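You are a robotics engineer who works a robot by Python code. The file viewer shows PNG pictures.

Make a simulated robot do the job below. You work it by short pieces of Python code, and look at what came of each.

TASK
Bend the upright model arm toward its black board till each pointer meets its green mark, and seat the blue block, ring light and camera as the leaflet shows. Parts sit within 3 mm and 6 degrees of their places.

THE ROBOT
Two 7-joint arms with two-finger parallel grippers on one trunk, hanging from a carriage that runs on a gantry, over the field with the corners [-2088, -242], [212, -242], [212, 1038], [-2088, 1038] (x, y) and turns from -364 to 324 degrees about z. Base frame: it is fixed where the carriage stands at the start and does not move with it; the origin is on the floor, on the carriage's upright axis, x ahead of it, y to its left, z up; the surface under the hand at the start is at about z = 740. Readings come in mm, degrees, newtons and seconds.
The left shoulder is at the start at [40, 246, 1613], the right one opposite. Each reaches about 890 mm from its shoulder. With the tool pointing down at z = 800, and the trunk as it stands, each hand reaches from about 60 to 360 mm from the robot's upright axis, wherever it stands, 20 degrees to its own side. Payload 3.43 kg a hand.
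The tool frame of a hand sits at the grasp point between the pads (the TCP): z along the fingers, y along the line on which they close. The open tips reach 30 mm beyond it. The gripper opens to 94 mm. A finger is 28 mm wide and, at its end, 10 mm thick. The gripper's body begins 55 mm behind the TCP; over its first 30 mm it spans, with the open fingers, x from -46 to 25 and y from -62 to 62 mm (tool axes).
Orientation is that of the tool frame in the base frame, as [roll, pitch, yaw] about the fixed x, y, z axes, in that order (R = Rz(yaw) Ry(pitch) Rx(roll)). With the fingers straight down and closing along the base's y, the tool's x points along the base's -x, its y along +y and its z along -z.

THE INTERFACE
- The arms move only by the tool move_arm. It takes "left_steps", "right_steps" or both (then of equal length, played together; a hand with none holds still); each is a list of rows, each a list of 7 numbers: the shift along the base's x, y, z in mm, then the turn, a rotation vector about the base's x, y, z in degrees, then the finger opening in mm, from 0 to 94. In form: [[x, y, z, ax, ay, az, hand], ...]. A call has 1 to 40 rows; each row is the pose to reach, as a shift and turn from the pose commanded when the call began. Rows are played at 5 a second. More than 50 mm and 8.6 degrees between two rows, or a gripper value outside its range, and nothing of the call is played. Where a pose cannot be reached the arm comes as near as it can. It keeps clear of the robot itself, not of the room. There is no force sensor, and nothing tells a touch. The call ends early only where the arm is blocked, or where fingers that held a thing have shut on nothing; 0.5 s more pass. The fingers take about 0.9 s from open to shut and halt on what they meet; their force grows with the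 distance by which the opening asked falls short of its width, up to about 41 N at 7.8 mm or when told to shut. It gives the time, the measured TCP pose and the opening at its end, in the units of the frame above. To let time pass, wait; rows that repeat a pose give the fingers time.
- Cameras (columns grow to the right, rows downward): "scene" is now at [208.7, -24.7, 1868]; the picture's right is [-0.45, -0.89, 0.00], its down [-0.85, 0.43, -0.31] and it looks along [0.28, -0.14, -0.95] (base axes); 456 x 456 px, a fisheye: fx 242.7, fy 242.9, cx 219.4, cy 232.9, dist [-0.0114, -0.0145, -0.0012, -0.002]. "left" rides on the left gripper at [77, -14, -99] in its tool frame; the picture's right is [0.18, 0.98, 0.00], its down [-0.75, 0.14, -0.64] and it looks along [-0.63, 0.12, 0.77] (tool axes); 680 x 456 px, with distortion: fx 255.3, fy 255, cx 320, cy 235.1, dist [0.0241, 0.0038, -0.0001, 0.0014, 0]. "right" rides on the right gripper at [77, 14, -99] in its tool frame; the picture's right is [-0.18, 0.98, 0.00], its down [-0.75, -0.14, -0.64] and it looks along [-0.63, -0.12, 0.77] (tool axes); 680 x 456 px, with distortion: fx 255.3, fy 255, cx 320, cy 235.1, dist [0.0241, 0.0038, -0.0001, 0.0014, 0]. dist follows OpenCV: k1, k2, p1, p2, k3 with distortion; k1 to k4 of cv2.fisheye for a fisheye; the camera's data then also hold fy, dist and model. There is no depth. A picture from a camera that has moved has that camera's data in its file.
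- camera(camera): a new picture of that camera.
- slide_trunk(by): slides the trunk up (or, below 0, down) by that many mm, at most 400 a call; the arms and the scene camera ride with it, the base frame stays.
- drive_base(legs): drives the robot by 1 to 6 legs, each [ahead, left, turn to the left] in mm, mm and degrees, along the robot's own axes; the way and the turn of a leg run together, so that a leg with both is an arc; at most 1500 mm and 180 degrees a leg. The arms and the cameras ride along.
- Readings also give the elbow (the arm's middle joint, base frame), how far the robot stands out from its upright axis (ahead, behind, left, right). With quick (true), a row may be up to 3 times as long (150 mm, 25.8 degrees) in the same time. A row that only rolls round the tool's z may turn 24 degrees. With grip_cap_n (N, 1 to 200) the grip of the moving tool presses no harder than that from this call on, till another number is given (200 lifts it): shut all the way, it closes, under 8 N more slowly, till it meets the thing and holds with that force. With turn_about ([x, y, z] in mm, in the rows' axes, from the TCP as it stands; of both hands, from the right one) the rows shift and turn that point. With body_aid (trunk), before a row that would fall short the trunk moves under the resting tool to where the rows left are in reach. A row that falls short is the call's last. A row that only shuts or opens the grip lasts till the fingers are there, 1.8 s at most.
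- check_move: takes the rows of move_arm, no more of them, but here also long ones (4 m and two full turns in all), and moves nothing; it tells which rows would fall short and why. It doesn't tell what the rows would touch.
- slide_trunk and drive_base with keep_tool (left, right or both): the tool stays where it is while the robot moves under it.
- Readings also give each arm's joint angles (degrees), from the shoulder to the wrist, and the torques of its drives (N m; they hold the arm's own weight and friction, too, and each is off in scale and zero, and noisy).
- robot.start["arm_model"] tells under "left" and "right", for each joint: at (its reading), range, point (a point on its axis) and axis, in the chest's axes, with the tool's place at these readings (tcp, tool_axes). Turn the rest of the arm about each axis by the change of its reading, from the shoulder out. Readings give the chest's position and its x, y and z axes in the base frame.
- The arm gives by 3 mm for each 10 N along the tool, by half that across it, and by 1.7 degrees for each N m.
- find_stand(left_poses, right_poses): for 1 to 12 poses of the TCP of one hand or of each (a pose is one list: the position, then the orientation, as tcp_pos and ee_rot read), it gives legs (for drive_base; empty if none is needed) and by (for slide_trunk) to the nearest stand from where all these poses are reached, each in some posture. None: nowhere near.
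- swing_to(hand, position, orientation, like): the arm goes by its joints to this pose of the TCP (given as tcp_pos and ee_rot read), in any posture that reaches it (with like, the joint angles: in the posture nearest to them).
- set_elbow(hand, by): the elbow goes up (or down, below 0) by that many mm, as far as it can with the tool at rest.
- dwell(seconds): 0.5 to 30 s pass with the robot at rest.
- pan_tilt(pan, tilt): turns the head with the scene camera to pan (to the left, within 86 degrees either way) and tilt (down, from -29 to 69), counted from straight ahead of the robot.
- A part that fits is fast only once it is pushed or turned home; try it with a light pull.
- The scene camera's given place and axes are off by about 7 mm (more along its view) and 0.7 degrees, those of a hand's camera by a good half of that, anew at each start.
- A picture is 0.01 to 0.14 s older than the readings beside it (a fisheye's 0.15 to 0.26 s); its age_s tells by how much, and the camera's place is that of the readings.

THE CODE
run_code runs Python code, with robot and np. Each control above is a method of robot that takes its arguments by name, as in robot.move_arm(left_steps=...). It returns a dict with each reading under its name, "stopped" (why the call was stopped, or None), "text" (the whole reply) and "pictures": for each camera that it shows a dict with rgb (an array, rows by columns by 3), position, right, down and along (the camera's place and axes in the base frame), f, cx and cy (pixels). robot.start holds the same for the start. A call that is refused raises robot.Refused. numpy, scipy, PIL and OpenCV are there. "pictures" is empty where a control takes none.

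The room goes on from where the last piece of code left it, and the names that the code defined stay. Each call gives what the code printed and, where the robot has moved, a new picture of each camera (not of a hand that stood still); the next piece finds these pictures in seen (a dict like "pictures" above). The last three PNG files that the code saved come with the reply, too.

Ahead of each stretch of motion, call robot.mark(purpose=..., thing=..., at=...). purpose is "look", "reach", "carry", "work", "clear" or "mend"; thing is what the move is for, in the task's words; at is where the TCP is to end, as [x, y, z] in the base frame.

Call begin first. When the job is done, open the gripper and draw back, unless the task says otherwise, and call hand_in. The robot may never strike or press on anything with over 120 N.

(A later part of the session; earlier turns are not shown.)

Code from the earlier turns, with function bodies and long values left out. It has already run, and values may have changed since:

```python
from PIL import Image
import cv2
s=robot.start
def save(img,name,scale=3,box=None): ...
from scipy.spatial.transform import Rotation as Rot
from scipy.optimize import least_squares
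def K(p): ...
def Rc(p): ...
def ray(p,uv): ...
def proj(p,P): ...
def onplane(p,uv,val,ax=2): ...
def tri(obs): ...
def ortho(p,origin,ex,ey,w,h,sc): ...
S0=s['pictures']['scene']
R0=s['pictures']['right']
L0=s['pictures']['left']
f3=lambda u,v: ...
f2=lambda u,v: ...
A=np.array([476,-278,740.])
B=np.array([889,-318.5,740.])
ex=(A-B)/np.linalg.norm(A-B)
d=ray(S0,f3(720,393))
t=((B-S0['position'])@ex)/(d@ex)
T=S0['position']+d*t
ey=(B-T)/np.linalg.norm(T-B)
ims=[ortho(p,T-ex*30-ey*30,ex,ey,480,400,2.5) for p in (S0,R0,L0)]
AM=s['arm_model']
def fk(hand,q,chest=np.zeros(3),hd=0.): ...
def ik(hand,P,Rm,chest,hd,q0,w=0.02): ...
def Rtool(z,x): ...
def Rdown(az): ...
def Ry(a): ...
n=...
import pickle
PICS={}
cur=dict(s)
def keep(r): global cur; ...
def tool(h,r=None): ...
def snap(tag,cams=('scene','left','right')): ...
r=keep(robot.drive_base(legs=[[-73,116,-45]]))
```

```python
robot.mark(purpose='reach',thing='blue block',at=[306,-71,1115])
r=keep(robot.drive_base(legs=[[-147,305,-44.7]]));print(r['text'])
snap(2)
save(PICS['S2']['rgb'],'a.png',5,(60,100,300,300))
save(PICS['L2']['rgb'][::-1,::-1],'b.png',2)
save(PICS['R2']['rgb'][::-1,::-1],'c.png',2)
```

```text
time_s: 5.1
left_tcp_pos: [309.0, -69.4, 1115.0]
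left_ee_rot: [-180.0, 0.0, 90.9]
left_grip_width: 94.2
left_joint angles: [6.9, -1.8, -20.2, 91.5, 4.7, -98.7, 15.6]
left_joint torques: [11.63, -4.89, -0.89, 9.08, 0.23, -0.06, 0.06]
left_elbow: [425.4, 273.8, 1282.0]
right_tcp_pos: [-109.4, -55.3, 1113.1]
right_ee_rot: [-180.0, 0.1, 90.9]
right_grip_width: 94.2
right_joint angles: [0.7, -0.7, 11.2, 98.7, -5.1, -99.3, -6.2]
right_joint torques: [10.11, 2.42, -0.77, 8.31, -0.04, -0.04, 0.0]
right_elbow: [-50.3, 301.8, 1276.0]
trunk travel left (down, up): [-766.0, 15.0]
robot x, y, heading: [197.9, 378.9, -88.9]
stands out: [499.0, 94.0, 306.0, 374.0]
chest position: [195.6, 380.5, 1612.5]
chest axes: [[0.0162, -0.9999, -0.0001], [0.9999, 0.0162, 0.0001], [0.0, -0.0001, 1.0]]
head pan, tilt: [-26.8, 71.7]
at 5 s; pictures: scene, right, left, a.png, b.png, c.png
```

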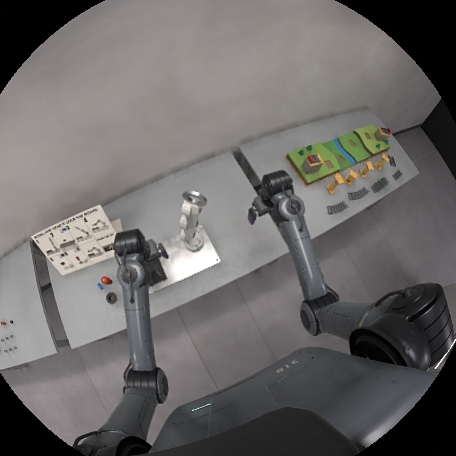

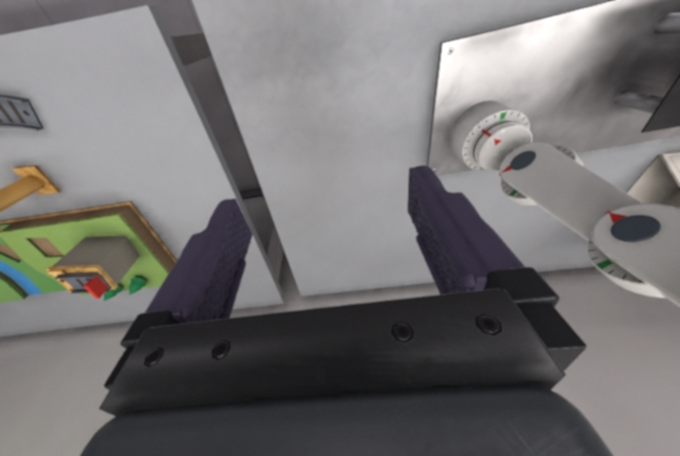

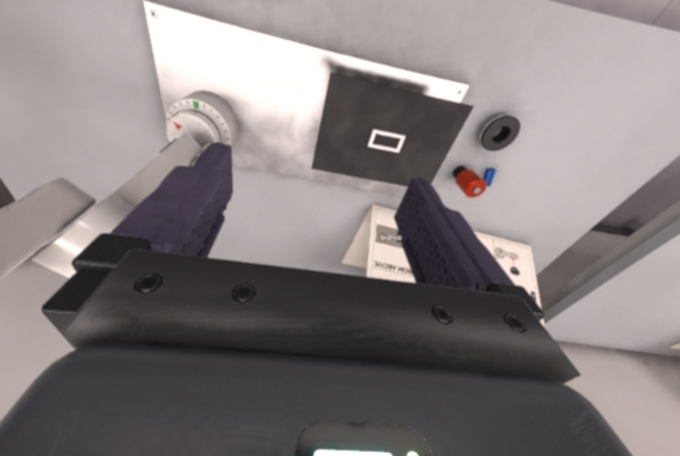

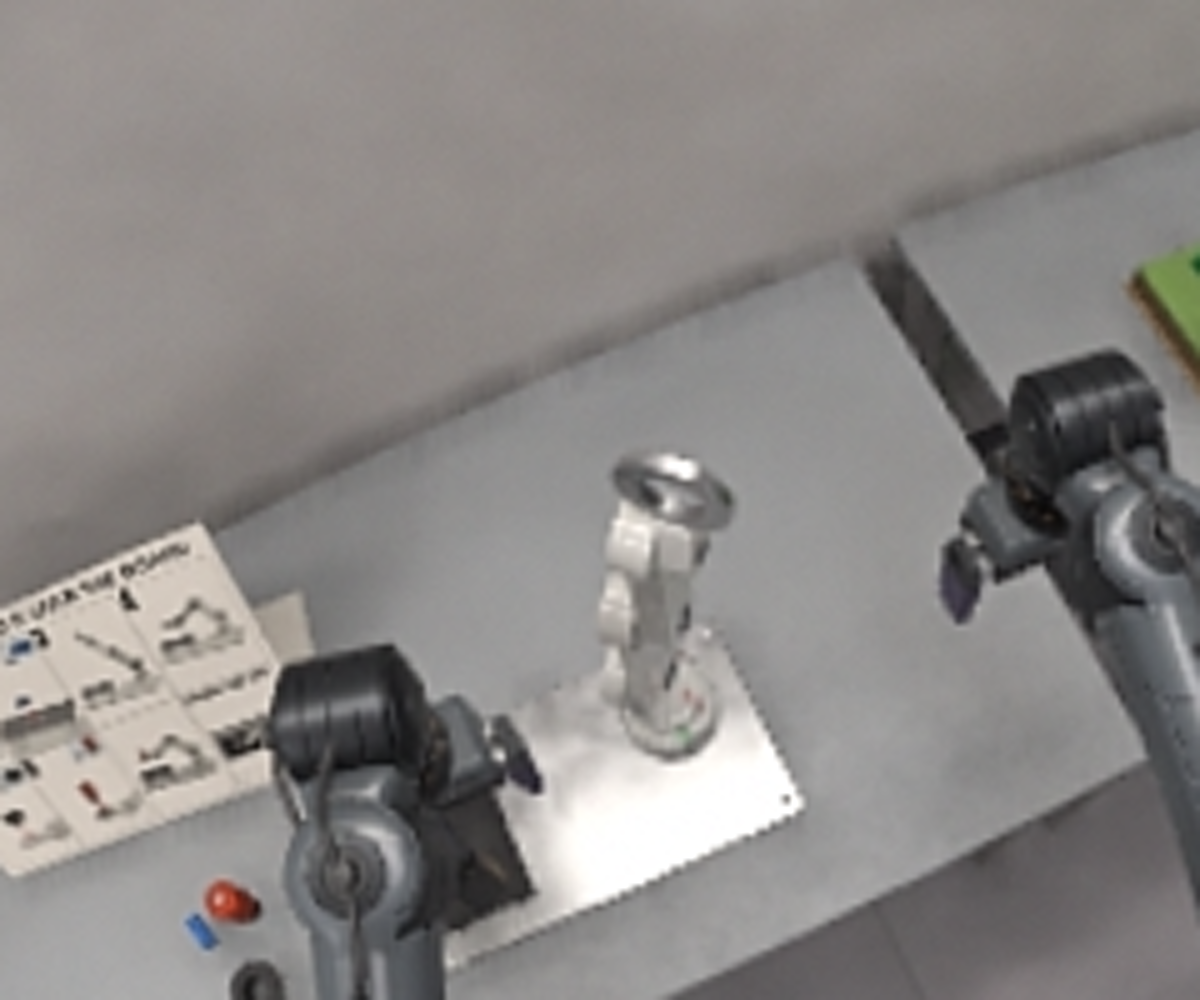

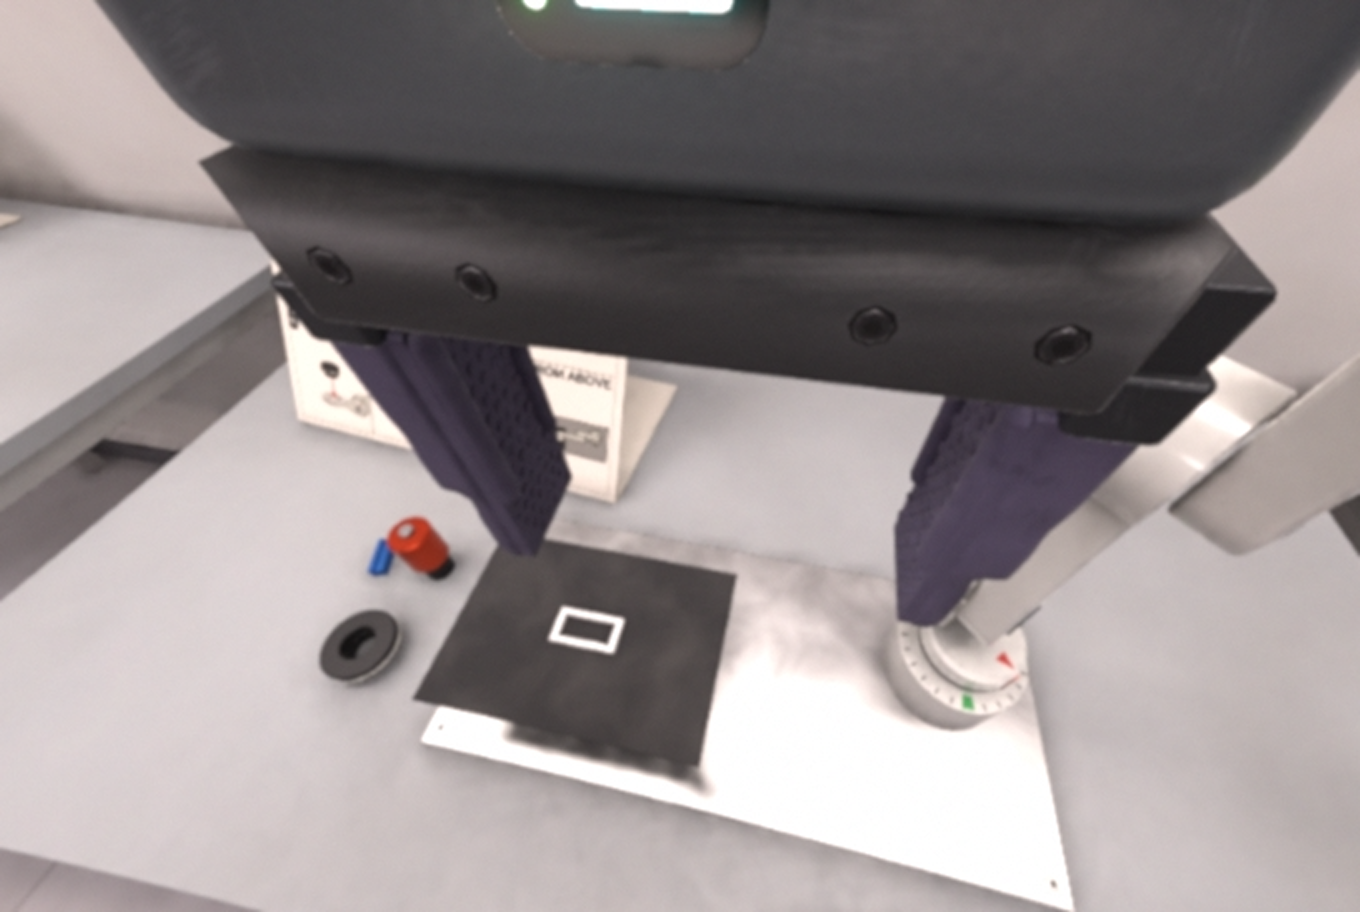

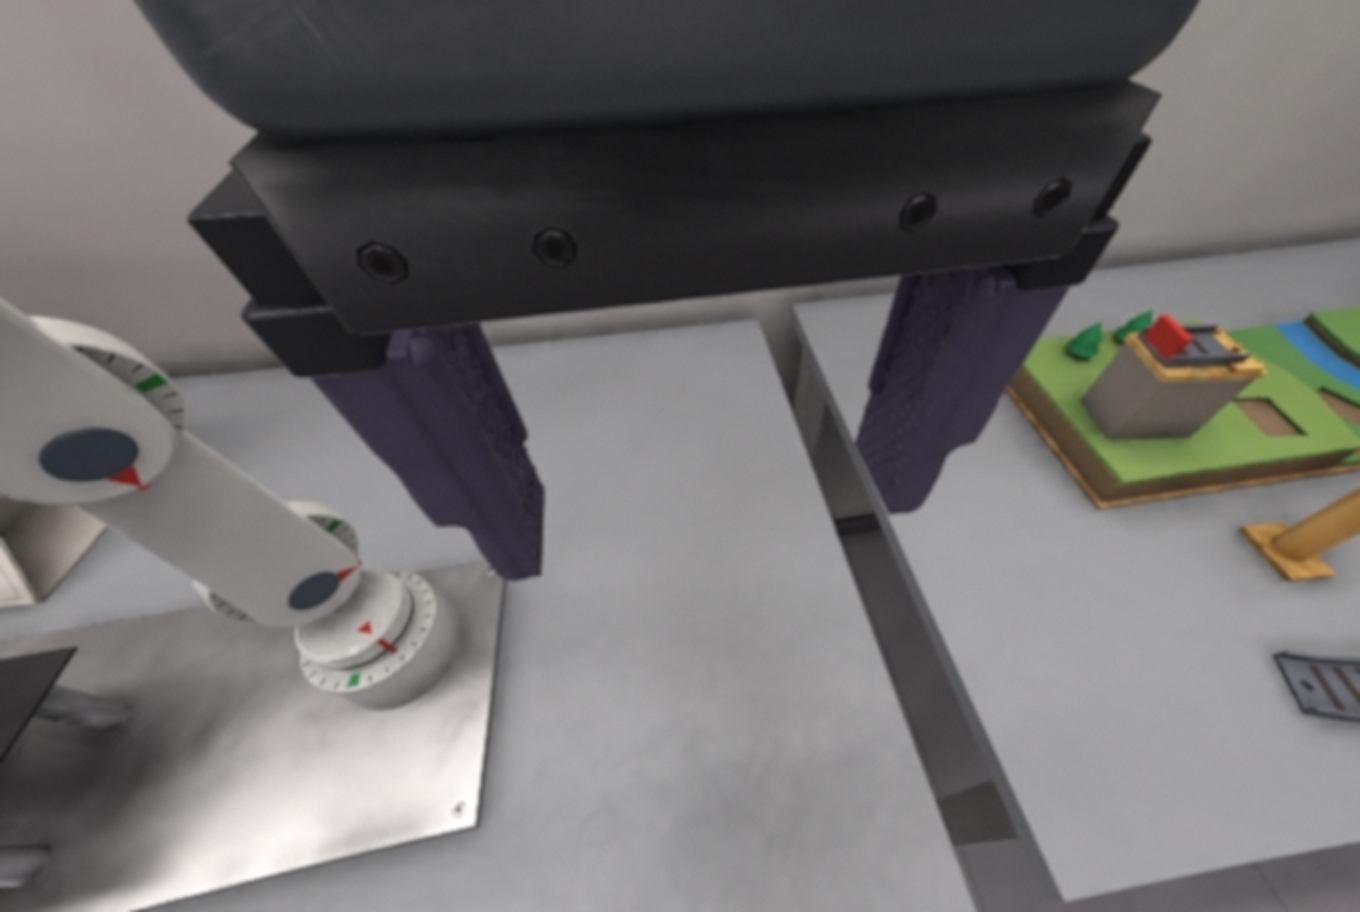

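```python
from PIL import ImageDraw
def crop(p,box,sc,name=None,pts=None,grid=10,gain=None,lines=None):
    x0,y0,x1,y1=box
    xs,ys=np.meshgrid(x0+np.arange(int((x1-x0)*sc))/sc,y0+np.arange(int((y1-y0)*sc))/sc)
    im=cv2.remap(p['rgb'],xs.astype(np.float32),ys.astype(np.float32),cv2.INTER_CUBIC)
    if gain: im=np.clip((im.astype(float)-gain[0])*255/(gain[1]-gain[0]),0,255).astype(np.uint8)
    I=Image.fromarray(im);D=ImageDraw.Draw(I)
    if grid:
        for x in range(int(np.ceil(x0/grid))*grid,int(x1),grid): D.line([((x-x0)*sc,0),((x-x0)*sc,6)],fill='yellow');D.text(((x-x0)*sc+2,6),str(x),fill='yellow')
        for y in range(int(np.ceil(y0/grid))*grid,int(y1),grid): D.line([(0,(y-y0)*sc),(6,(y-y0)*sc)],fill='yellow');D.text((8,(y-y0)*sc-4),str(y),fill='yellow')
    if pts is not None:
        for u,v in np.array(pts).reshape(-1,2):
            a,b=(u-x0)*sc,(v-y0)*sc;D.ellipse([a-1.5,b-1.5,a+1.5,b+1.5],fill='cyan')
    if lines is not None:
        for L in lines:
            uv=(proj(p,L)-[x0,y0])*sc
            if np.abs(uv).max()<1e5: D.line([tuple(a) for a in uv],fill='cyan')
    if name: I.save(name)
    return I
def sheet(ims,name,cols=3):
    w=max(i.size[0] for i in ims);h=max(i.size[1] for i in ims);rows=(len(ims)+cols-1)//cols
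    S=Image.new('RGB',(w*cols,h*rows))
    for k,i in enumerate(ims): S.paste(i,((k%cols)*w,(k//cols)*h))
    S.save(name)
crop(PICS['R2'],(440,90,600,220),8,'a.png')
crop(PICS['R2'],(560,180,680,320),8,'b.png')
crop(PICS['L2'],(140,70,260,190),8,'c.png')
```

```text
at 5 s; pictures: a.png, b.png, c.png
```

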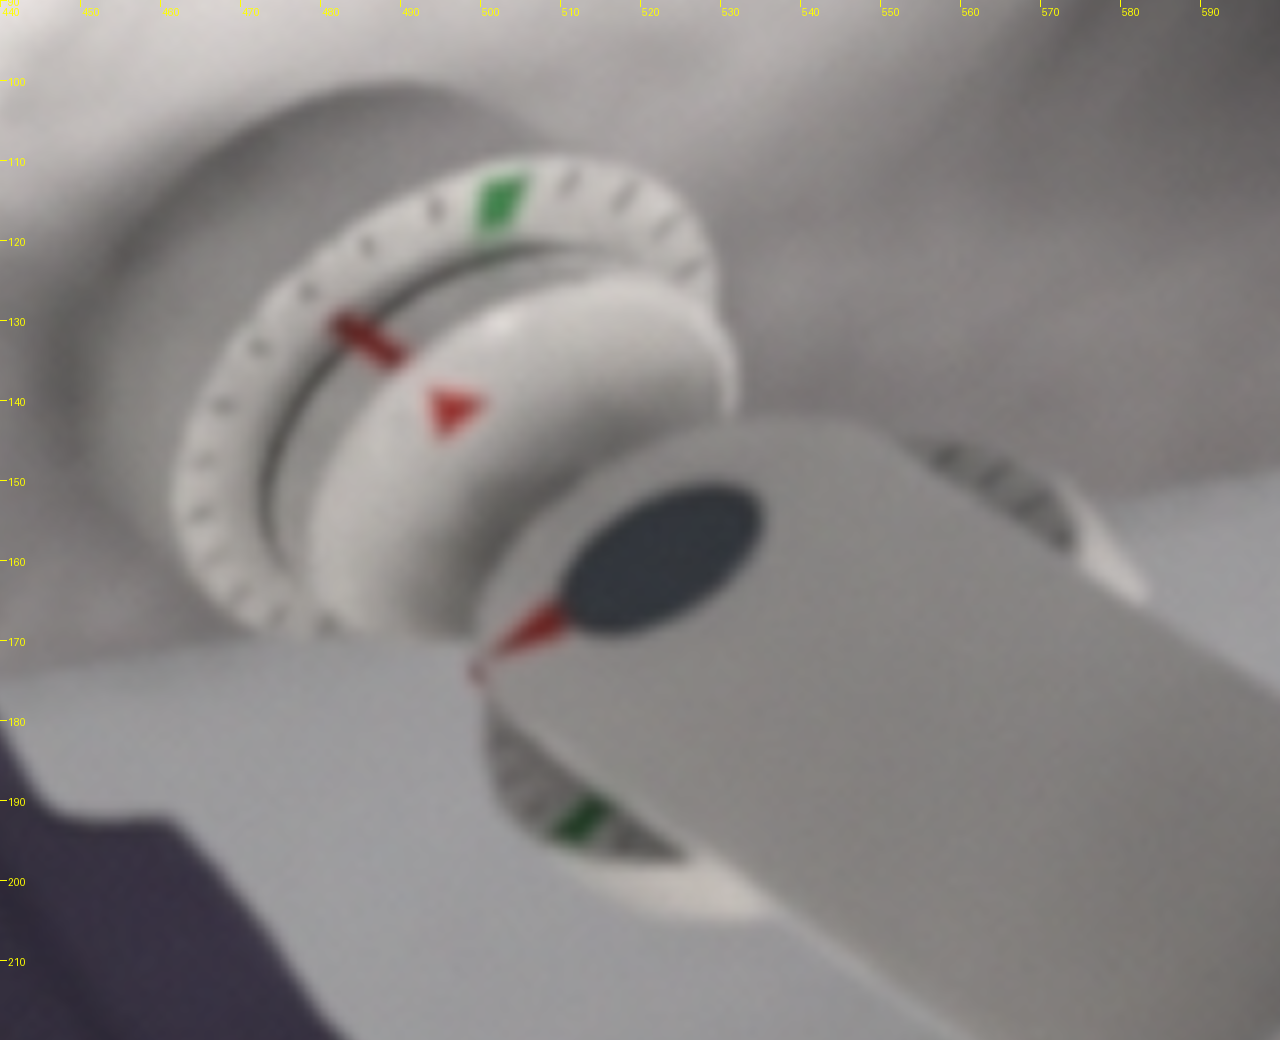

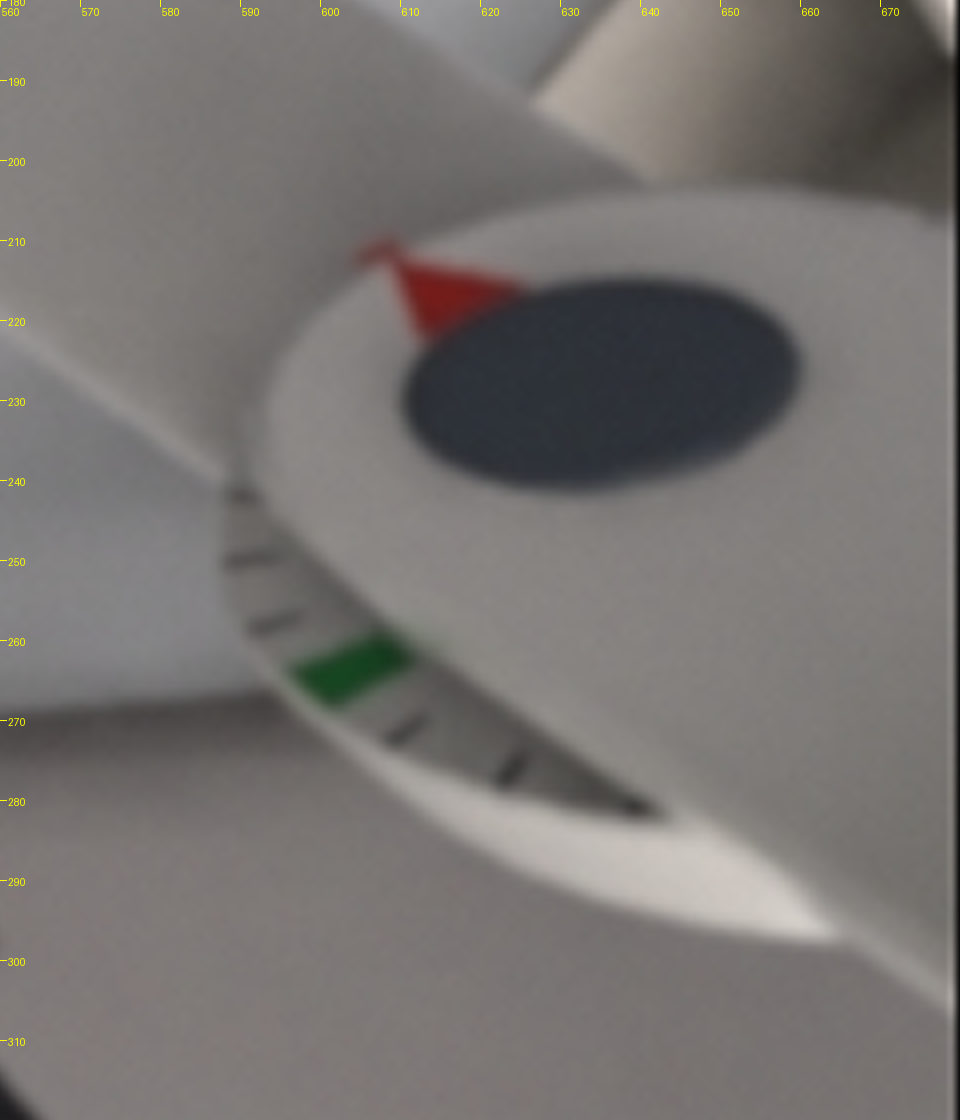

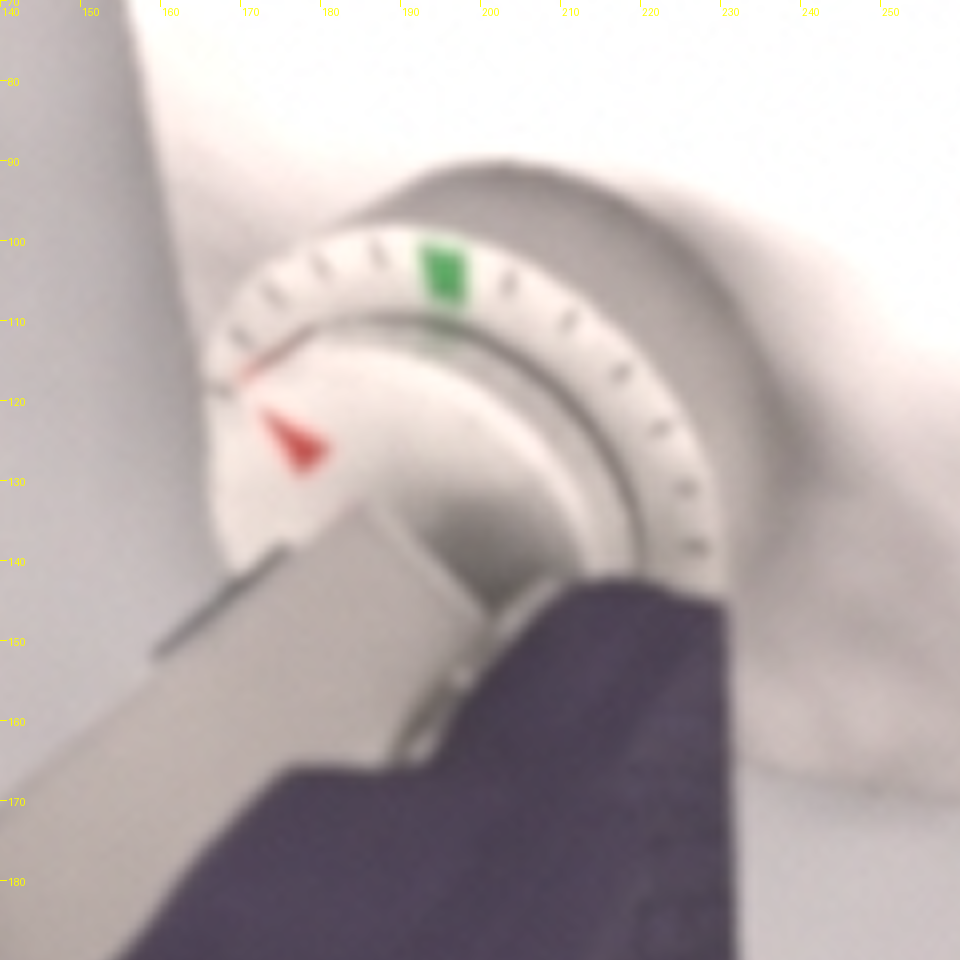

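```python
OBS={}
def add(tag,**kw):
    for k,v in kw.items(): OBS[(tag,k)]=np.array(v,float)
add('L0',B1=f2(404,238),B2=f2(190,193),P1=f2(459,241),D1=f2(441,226),LA=f2(83,52))
add('R0',B1=f2(1040,252),B2=f2(842,289),P2=f2(743,295),D2=f2(756,281),LA=f2(693,220),LC=f2(469,238))
add('L1',B1=(410,151),B2=(337,194),B3=(256,84),B4=(343,6),P1=(411,140),LA=(282,180),T1=(513,258))
add('R1',B3=(603,63),P2=(583,166),LA=(539,165),T3=(75,68))
add('L2',B1=(473,106),B3=(311,168),B4=(330,73),P1=(469,85),D1=(459,92),D4=(153,14),LA=(372,205),LC=(341,263),G0=(195.3,104.3),A0=(177.3,125.5))
add('R2',B3=(641,131),P4=(441,42),D4=(450,52),T3=(299,295),G0=(502.5,115.5),A0=(496.5,141.3),LA=(664,153))
keys=list(OBS)
ims=[]
for (t,k) in keys:
    u,v=np.round(OBS[(t,k)]).astype(int)
    I=crop(PICS[t],(u-10,v-10,u+10,v+10),10,pts=[OBS[(t,k)]],grid=0);ImageDraw.Draw(I).text((2,2),f'{t} {k} {OBS[(t,k)]}',fill='red');ims.append(I)
sheet(ims,'a.png',7)
```

```text
at 5 s; pictures: a.png
```

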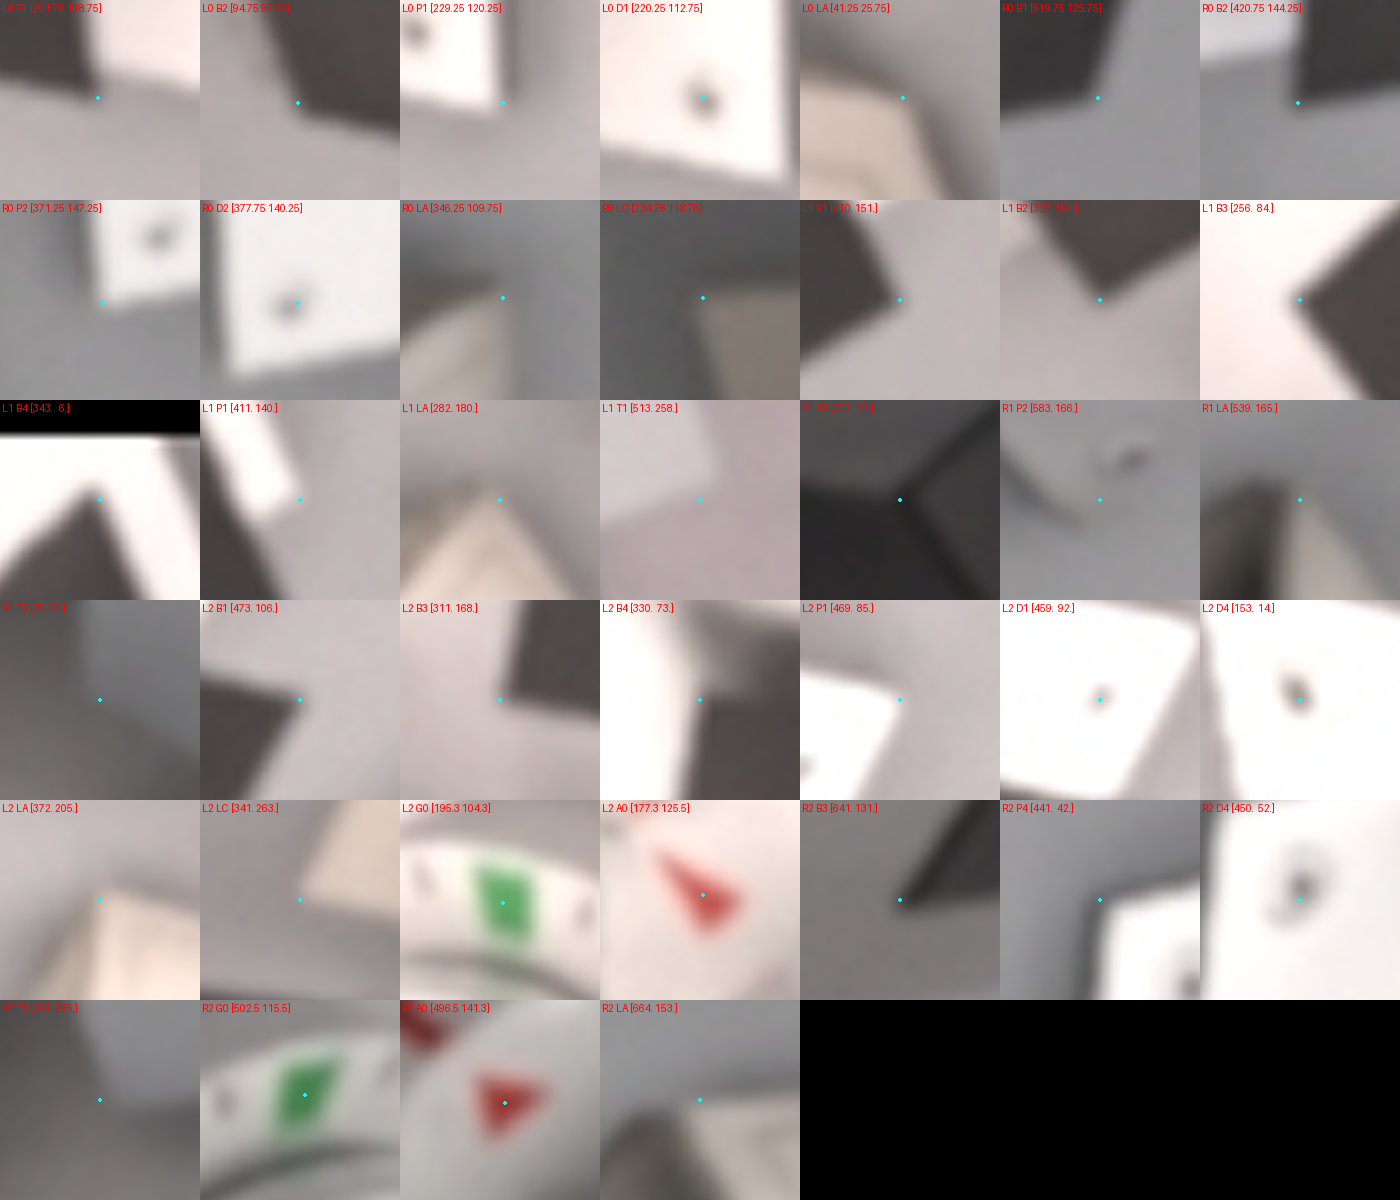

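```python
from scipy.ndimage import map_coordinates
def adj(t,k,dx,dy): OBS[(t,k)]=OBS[(t,k)]+np.array([dx,dy])/10
for a in [('L0','B1',1,6),('L0','B2',-1,17),('L0','P1',-1,13),('L0','D1',0,3),('L0','LA',0,-5),('R0','B1',-2,10),('R0','B2',-4,8),('R0','P2',-1,7),('R0','D2',-8,3),('R0','LA',2,-16),('R0','LC',-8,-2),
 ('L1','B1',3,4),('L1','B2',2,4),('L1','B3',-10,0),('L1','B4',-3,-20),('L1','P1',1,0),('L1','LA',-4,-14),('L1','T1',20,-12),('R1','B3',5,0),('R1','P2',-3,22),('R1','LA',-3,-22),('R1','T3',-12,-6),
 ('L2','B1',7,0),('L2','B3',4,4),('L2','B4',-2,-8),('L2','P1',4,-6),('L2','D1',1,-2),('L2','D4',-2,-4),('L2','LA',3,-10),('L2','LC',0,-2),('R2','B3',0,8),('R2','P4',8,4),('R2','D4',2,-12),('R2','T3',14,12),('R2','LA',-20,10)]: adj(*a)
add('R1',D2=(586.2,162.2))
def gray(p): return p['rgb'].astype(float).mean(2)
def samp(img,uv): return map_coordinates(img,[uv[...,1],uv[...,0]],order=3,mode='nearest')
def fitline(P):
    c=P.mean(0);d=np.linalg.svd(P-c)[2][0];return c,d
def inter(a,b):
    t=np.linalg.solve(np.array([a[1][:2],-b[1][:2]]).T,(b[0]-a[0])[:2]);return a[0]+a[1]*t[0]
def framefit(p,C,z=845,hw=6):
    g=gray(p)
    C=np.array(C,float)
    for it in range(4):
        L=[]
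        for i in range(4):
            a,b=C[i],C[(i+1)%4];ln=np.linalg.norm(b-a);d=(b-a)/ln;n=np.array([-d[1],d[0],0]);Q=[]
            for t in np.linspace(6,ln-6,8):
                o=np.linspace(-hw,hw,41);P=a+d*t+o[:,None]*n;uv=proj(p,P)
                v=samp(g,uv);w=np.clip(v-(v.max()*.4+.6*max(v[0],v[-1])),0,None)+1e-9
                Q.append(a+d*t+n*(w@o)/w.sum())
            L.append(fitline(np.array(Q)))
        C=np.array([inter(L[i-1],L[i]) for i in range(4)])
    return C
for t,uv in dict(R0=(488,50),L1=(339,122),L2=(386,141)).items():
    p=PICS[t];c=onplane(p,uv,845);C=c+np.array([[22,10,0],[22,-10,0],[-22,-10,0],[-22,10,0]]);C=framefit(p,C);print(t,C[:,:2].tolist())
    for i in range(4): OBS[(t,f'F{i+1}')]=proj(p,C[i])
CAL={'left':np.zeros(9),'right':np.zeros(9),'scene':np.zeros(9)};DP={}
def corr(p,c,dp=None):
    R=Rc(p);q=dict(p);pos=p['position']+R@c[:3];R=R@Rot.from_rotvec(np.radians(c[3:6])).as_matrix()
    if dp is not None: pos=pos+dp[:3];R=Rot.from_rotvec(np.radians(dp[3:6])).as_matrix()@R
    q['position']=pos;q['right'],q['down'],q['along']=R.T
    q['f']=p['f']+c[6];q['fy']=p['fy']+c[6];q['cx']=p['cx']+c[7];q['cy']=p['cy']+c[8]
    return q
def C_(t): return corr(PICS[t],CAL[PICS[t]['cam']],DP.get(t))
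for t,p in PICS.items():
    if p['cam']!='scene':
        P,R=tool(p['cam'],p['rd']);print(t,R.T@(p['position']-P),np.round(Rot.from_matrix(R.T@Rc(p)).as_euler('xyz',degrees=True),2))
PT={}
def BA(sp=0.4,sr=0.05,si=1.0,verbose=True):
    from collections import Counter
    cnt=Counter(k for t,k in OBS);names=[k for k in cnt if cnt[k]>1];tags=sorted({t for t,k in OBS if k in names})
    X0=np.array([tri([(C_(t),uv) for (t,kk),uv in OBS.items() if kk==k])[0] for k in names])
    cams=['left','right','scene'];idx={t:[(names.index(k),uv) for (tt,k),uv in OBS.items() if tt==t and k in names] for t in tags}
    idx={t:(np.array([a for a,b in v]),np.array([b for a,b in v])) for t,v in idx.items()}
    sig=np.array([0.25 if k[0] in 'FG' else 0.8 if k[0] in 'LT' else 0.45 for k in names])
    pr=np.array([[2.5]*3+[.3]*3+[si]*3]*2+[[5]*3+[.5]*3+[si]*3])
    nt=len(tags)
    def un(x): return x[:27].reshape(3,9),x[27:27+6*nt].reshape(-1,6),x[27+6*nt:].reshape(-1,3)
    def f(x):
        c,dp,X=un(x);r=[]
        for j,t in enumerate(tags):
            q=corr(PICS[t],c[cams.index(PICS[t]['cam'])],dp[j]);i,uv=idx[t]
            e=((proj(q,X[i])-uv)/sig[i,None]).ravel();r.append(e/(1+(e/2.5)**2)**.25)
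        return np.concatenate(r+[(c/pr).ravel(),(dp/np.array([sp]*3+[sr]*3)).ravel()])
    x0=np.r_[np.concatenate([CAL[c] for c in cams]),np.concatenate([DP.get(t,np.zeros(6)) for t in tags]),X0.ravel()]
    r=least_squares(f,x0,method='lm');c,dp,X=un(r.x);sd=np.sqrt(np.diag(np.linalg.inv(r.jac.T@r.jac)));sc_,_,sX=un(sd)
    for i,n in enumerate(cams): CAL[n]=c[i]
    for j,t in enumerate(tags): DP[t]=dp[j]
    for i,k in enumerate(names): PT[k]=X[i]
    print('chi2',2*r.cost,'dof',len(r.fun)-len(x0))
    for i,n in enumerate(cams): print(n,c[i],'+-',sc_[i])
    if verbose:
        for t in tags:
            i,uv=idx[t];e=proj(C_(t),X[i])-uv;print(t,DP[t],'rms %.2f'%np.sqrt((e**2).mean()),[(names[a],np.round(b,1).tolist()) for a,b in zip(i,e) if np.abs(b).max()>.8])
        for i,k in enumerate(names): print(k,X[i],sX[i])
BA()
```

```text
R0 [[440.5552937825945, -105.4311216075612], [440.6888604806721, -125.39487875932093], [397.9228568890764, -125.49851534995337], [397.8775103661483, -105.52563328089563]]
L1 [[429.36674251217994, -99.10916407714359], [429.16122770759983, -119.06732179640831], [386.3888130576746, -119.0745342507921], [386.79109538594133, -99.2158677128721]]
L2 [[432.0533254846244, -91.34852581052425], [432.3923685256668, -111.16830343429393], [389.5324043279652, -111.34130779277432], [389.9637649952466, -91.62890656421946]]
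R0 [ 77.2  15.4 -98.2] [-39.92   0.04 100.68]
L0 [ 78.1 -15.7 -97.7] [-39.94  -0.03  79.49]
L1 [ 77.5  -13.46 -99.42] [-39.95  -0.08  79.36]
R1 [  78.46   15.22 -100.64] [-39.81   0.07 100.62]
L2 [ 78.96 -16.16 -98.7 ] [-39.9    0.06  79.36]
R2 [ 78.49  15.74 -97.54] [-39.87  -0.09 100.54]
chi2 32.024037763960344 dof 46
left [ 1.95  5.27  3.29 -0.43  0.49 -0.07  0.48  0.32 -0.31] +- [1.54 1.71 1.83 0.2  0.19 0.16 0.91 0.69 0.82]
right [ 1.01 -1.5  -0.14 -0.01  0.1   0.13  0.12 -0.64 -0.08] +- [1.92 1.74 1.92 0.21 0.2  0.18 0.91 0.83 0.85]
scene [0. 0. 0. 0. 0. 0. 0. 0. 0.] +- [5.  5.  5.  0.5 0.5 0.5 1.  1.  1. ]
L0 [ 0.26  0.04  0.05  0.   -0.03  0.02] rms 0.30 []
L1 [-0.15  0.1  -0.11  0.01  0.03  0.  ] rms 0.27 []
L2 [ 0.08 -0.07  0.09 -0.01 -0.02 -0.01] rms 0.13 []
R0 [-0.1   0.08 -0.06  0.    0.01  0.02] rms 0.21 []
R1 [-0.12  0.01 -0.08 -0.    0.02  0.  ] rms 0.17 []
R2 [ 0.03 -0.16  0.11 -0.02 -0.02 -0.02] rms 0.12 []
B1 [517.92 -45.41 837.89] [1.27 1.   2.91]
B2 [ 517.86 -176.07  838.64] [1.47 1.42 3.  ]
P1 [542.84 -30.63 754.83] [1.94 1.17 4.24]
D1 [528.97 -42.   762.27] [2.16 1.34 4.9 ]
LA [ 469.59 -271.11  754.07] [1.66 1.92 3.67]
P2 [ 541.64 -235.05  758.79] [2.55 1.83 4.51]
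D2 [ 528.76 -226.45  762.69] [2.37 1.76 4.37]
LC [ 449.75 -457.85  757.86] [2.6  4.48 7.19]
B3 [ 320.87 -177.01  836.7 ] [0.89 1.17 2.82]
B4 [319.88 -46.09 839.08] [0.7  0.77 4.24]
T3 [-253.11 -581.33  747.26] [4.63 4.67 6.03]
D4 [ 82.51 -43.53 760.77] [1.18 1.03 3.36]
G0 [ 144.99 -125.66  817.23] [1.03 1.11 2.89]
A0 [ 129.19 -149.01  846.28] [1.16 1.26 2.84]
F1 [ 440.66 -100.98  841.92] [0.96 0.99 2.81]
F2 [ 440.79 -121.14  842.03] [0.99 1.06 2.81]
F3 [ 397.5  -121.4   841.99] [0.86 1.01 2.77]
F4 [ 397.58 -101.29  842.22] [0.83 0.94 2.77]
at 5 s; pictures: none, as the robot has not moved
```

```python
for t,p in PICS.items(): print(t,p['position'])
MR={}
for h in('left','right'):
    MR[h]=Rot.from_matrix([tool(h,p['rd'])[1].T@Rc(p) for p in PICS.values() if p['cam']==h]).mean().as_matrix()
MP={'left':np.array([77.4,-14.4,-99]),'right':np.array([77.4,14.4,-99])}
def toolcam(t):
    p=dict(PICS[t]);h=p['cam'];p['position']=MP[h];p['right'],p['down'],p['along']=MR[h].T
    return corr(p,CAL[h])
def fingerlines(w):
    L=[]
    for sg in(-1,1):
        y=sg*w/2
        L+=[np.array([[14,y,-30],[14,y,30],[-14,y,30],[-14,y,-30]]),np.array([[0,y,-10],[0,y,30],[0,y+sg*10,30]]),np.array([[-14,y,0],[14,y,0]])]
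    return L
sheet([crop(toolcam('L2'),b,6,lines=fingerlines(94.2),gain=(20,160)) for b in[(140,125,250,265),(380,160,490,300)]],'a.png',2)
sheet([crop(toolcam('R2'),b,6,lines=fingerlines(94.2),gain=(10,130)) for b in[(160,185,270,325),(390,150,500,290)]],'b.png',2)
sheet([crop(PICS['L2'],(440,100,540,210),7),crop(PICS['L0'],(110,110,210,220),7),crop(PICS['L1'],(340,160,440,240),7),crop(PICS['R0'],(385,145,485,225),7)],'c.png',2)
```

```text
S0 [ 208.7  -24.7 1868. ]
R0 [ 353.7 -297.2 1210.6]
L0 [ 373.1   90.4 1213.4]
S1 [ 106.9  -34.2 1868. ]
L1 [ 305.2  -69.9 1213.9]
R1 [  14.6 -328.8 1211.3]
S2 [ 174.9  171.9 1867.9]
L2 [ 291.6    9.3 1213.7]
R2 [ -94.9   23.6 1210.5]
at 5 s; pictures: a.png, b.png, c.png
```

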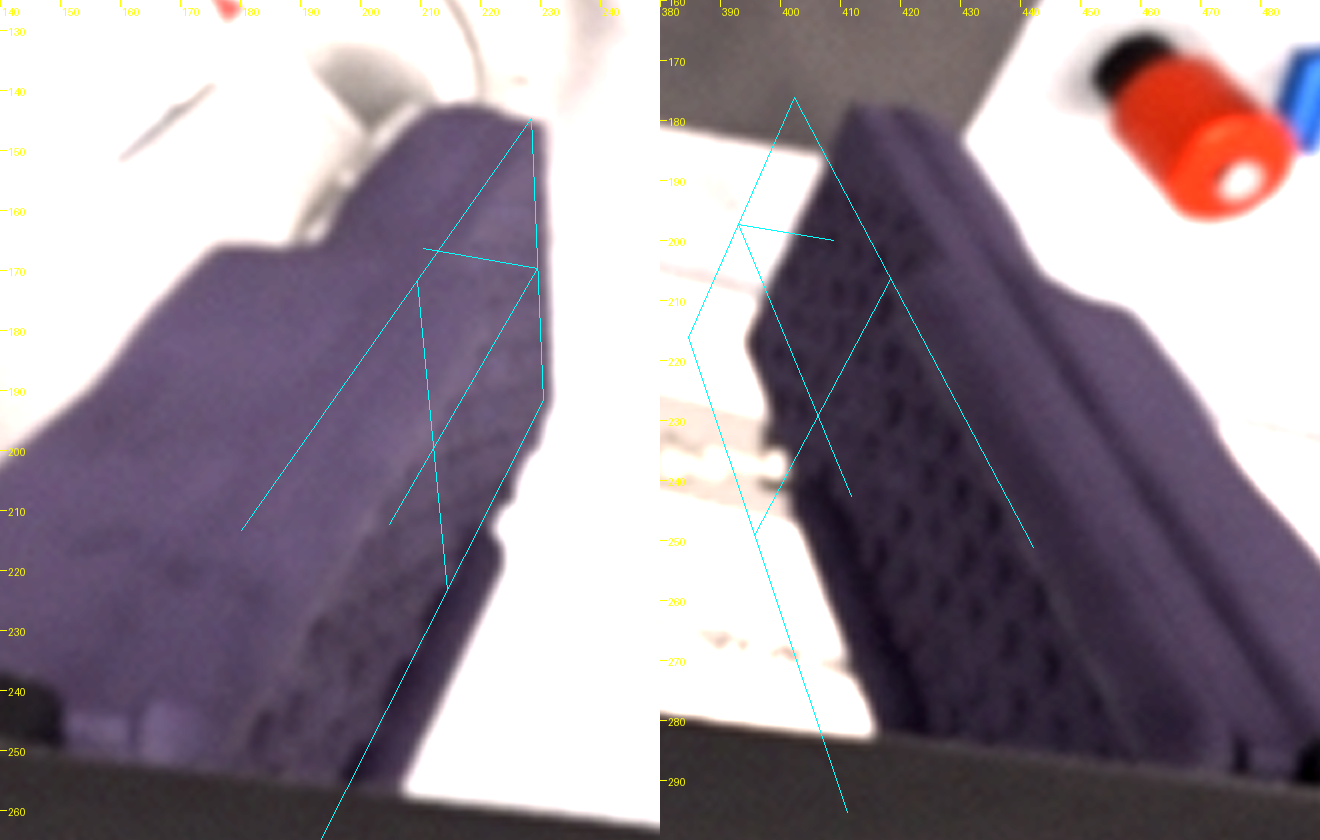

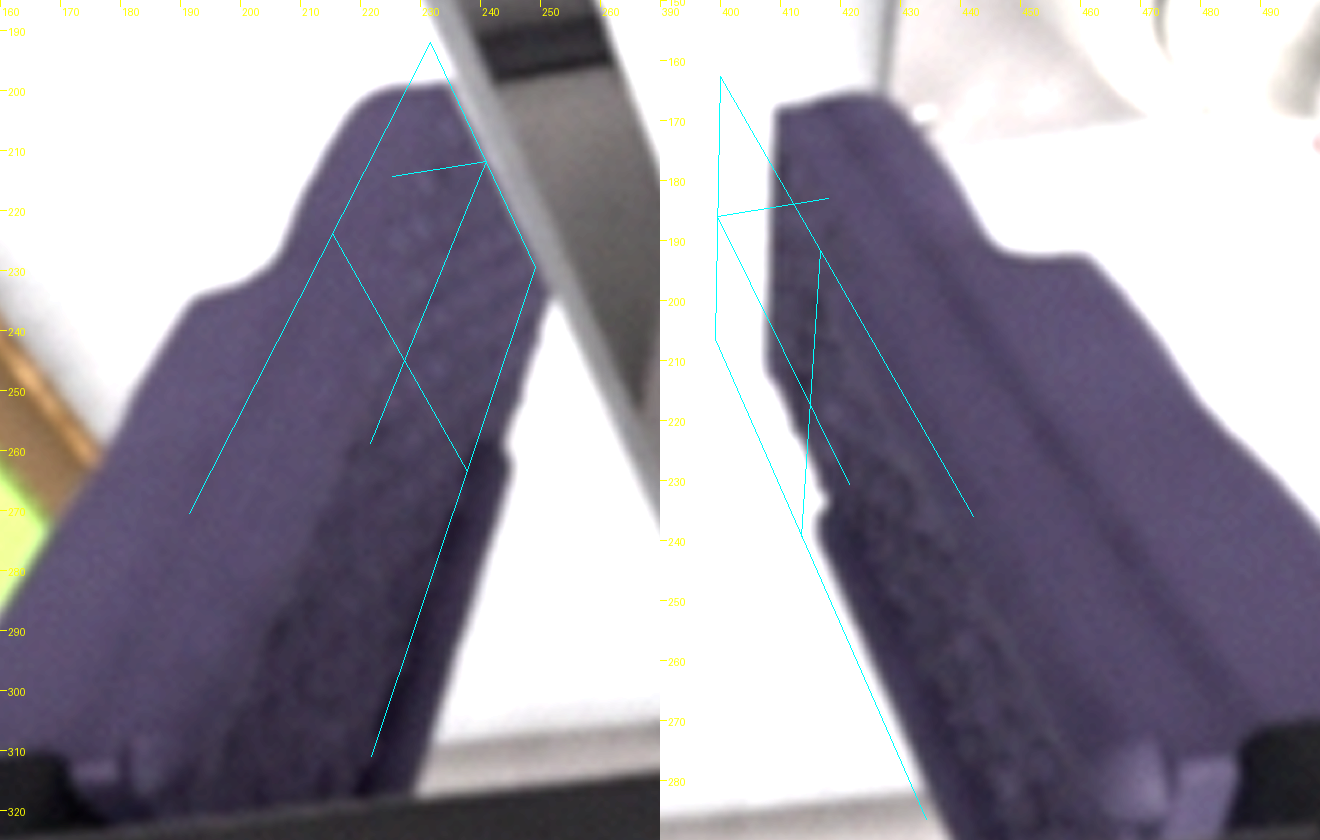

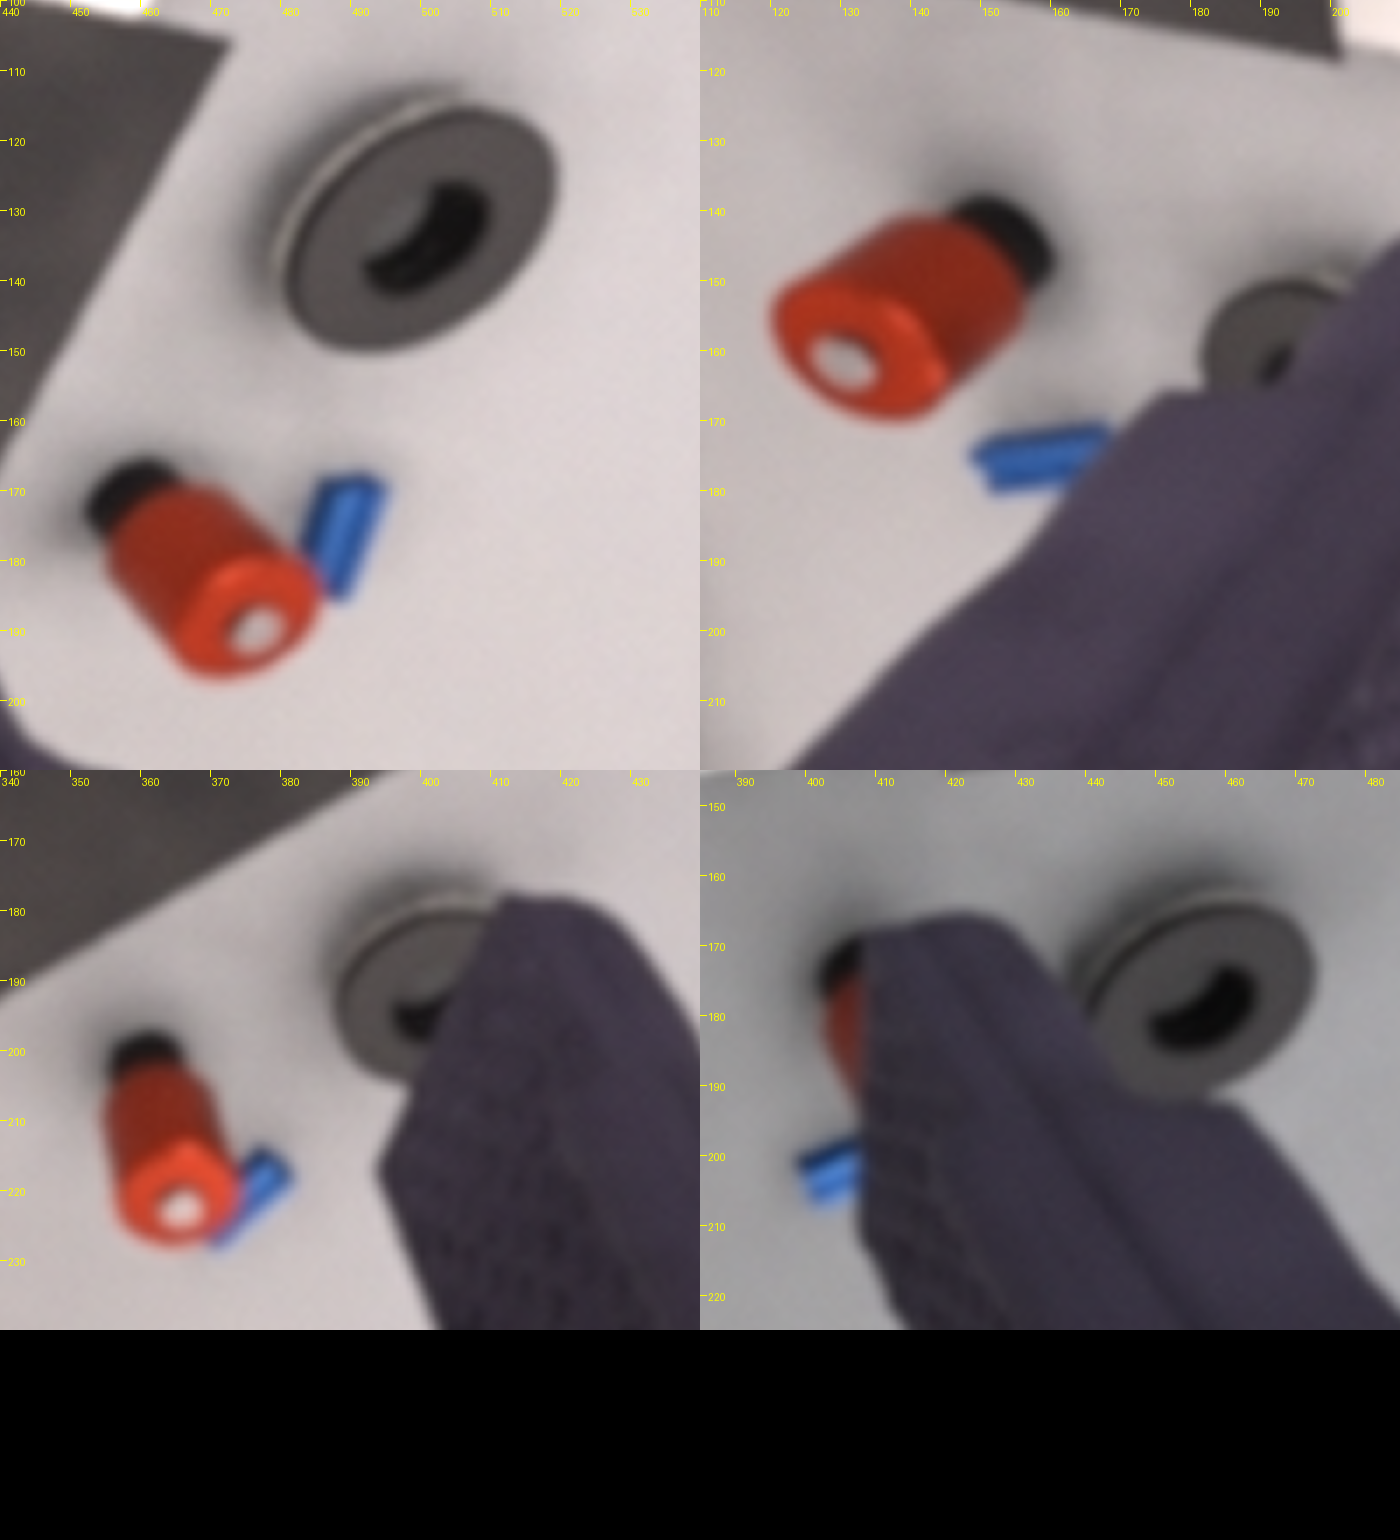

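```python
SCR={'left':[(148,283),(243,292),(442,314),(515,322)],'right':[(153.5,356),(220,349),(402,331),(488.5,324)]}
ims=[]
for h,t in(('left','L2'),('right','R2')):
    for uv in SCR[h]:
        u,v=uv;ims.append(crop(PICS[t],(u-17,v-17,u+17,v+17),10,pts=[uv],grid=0,gain=(0,110)))
sheet(ims,'a.png',4)
```

```text
at 5 s; pictures: a.png
```

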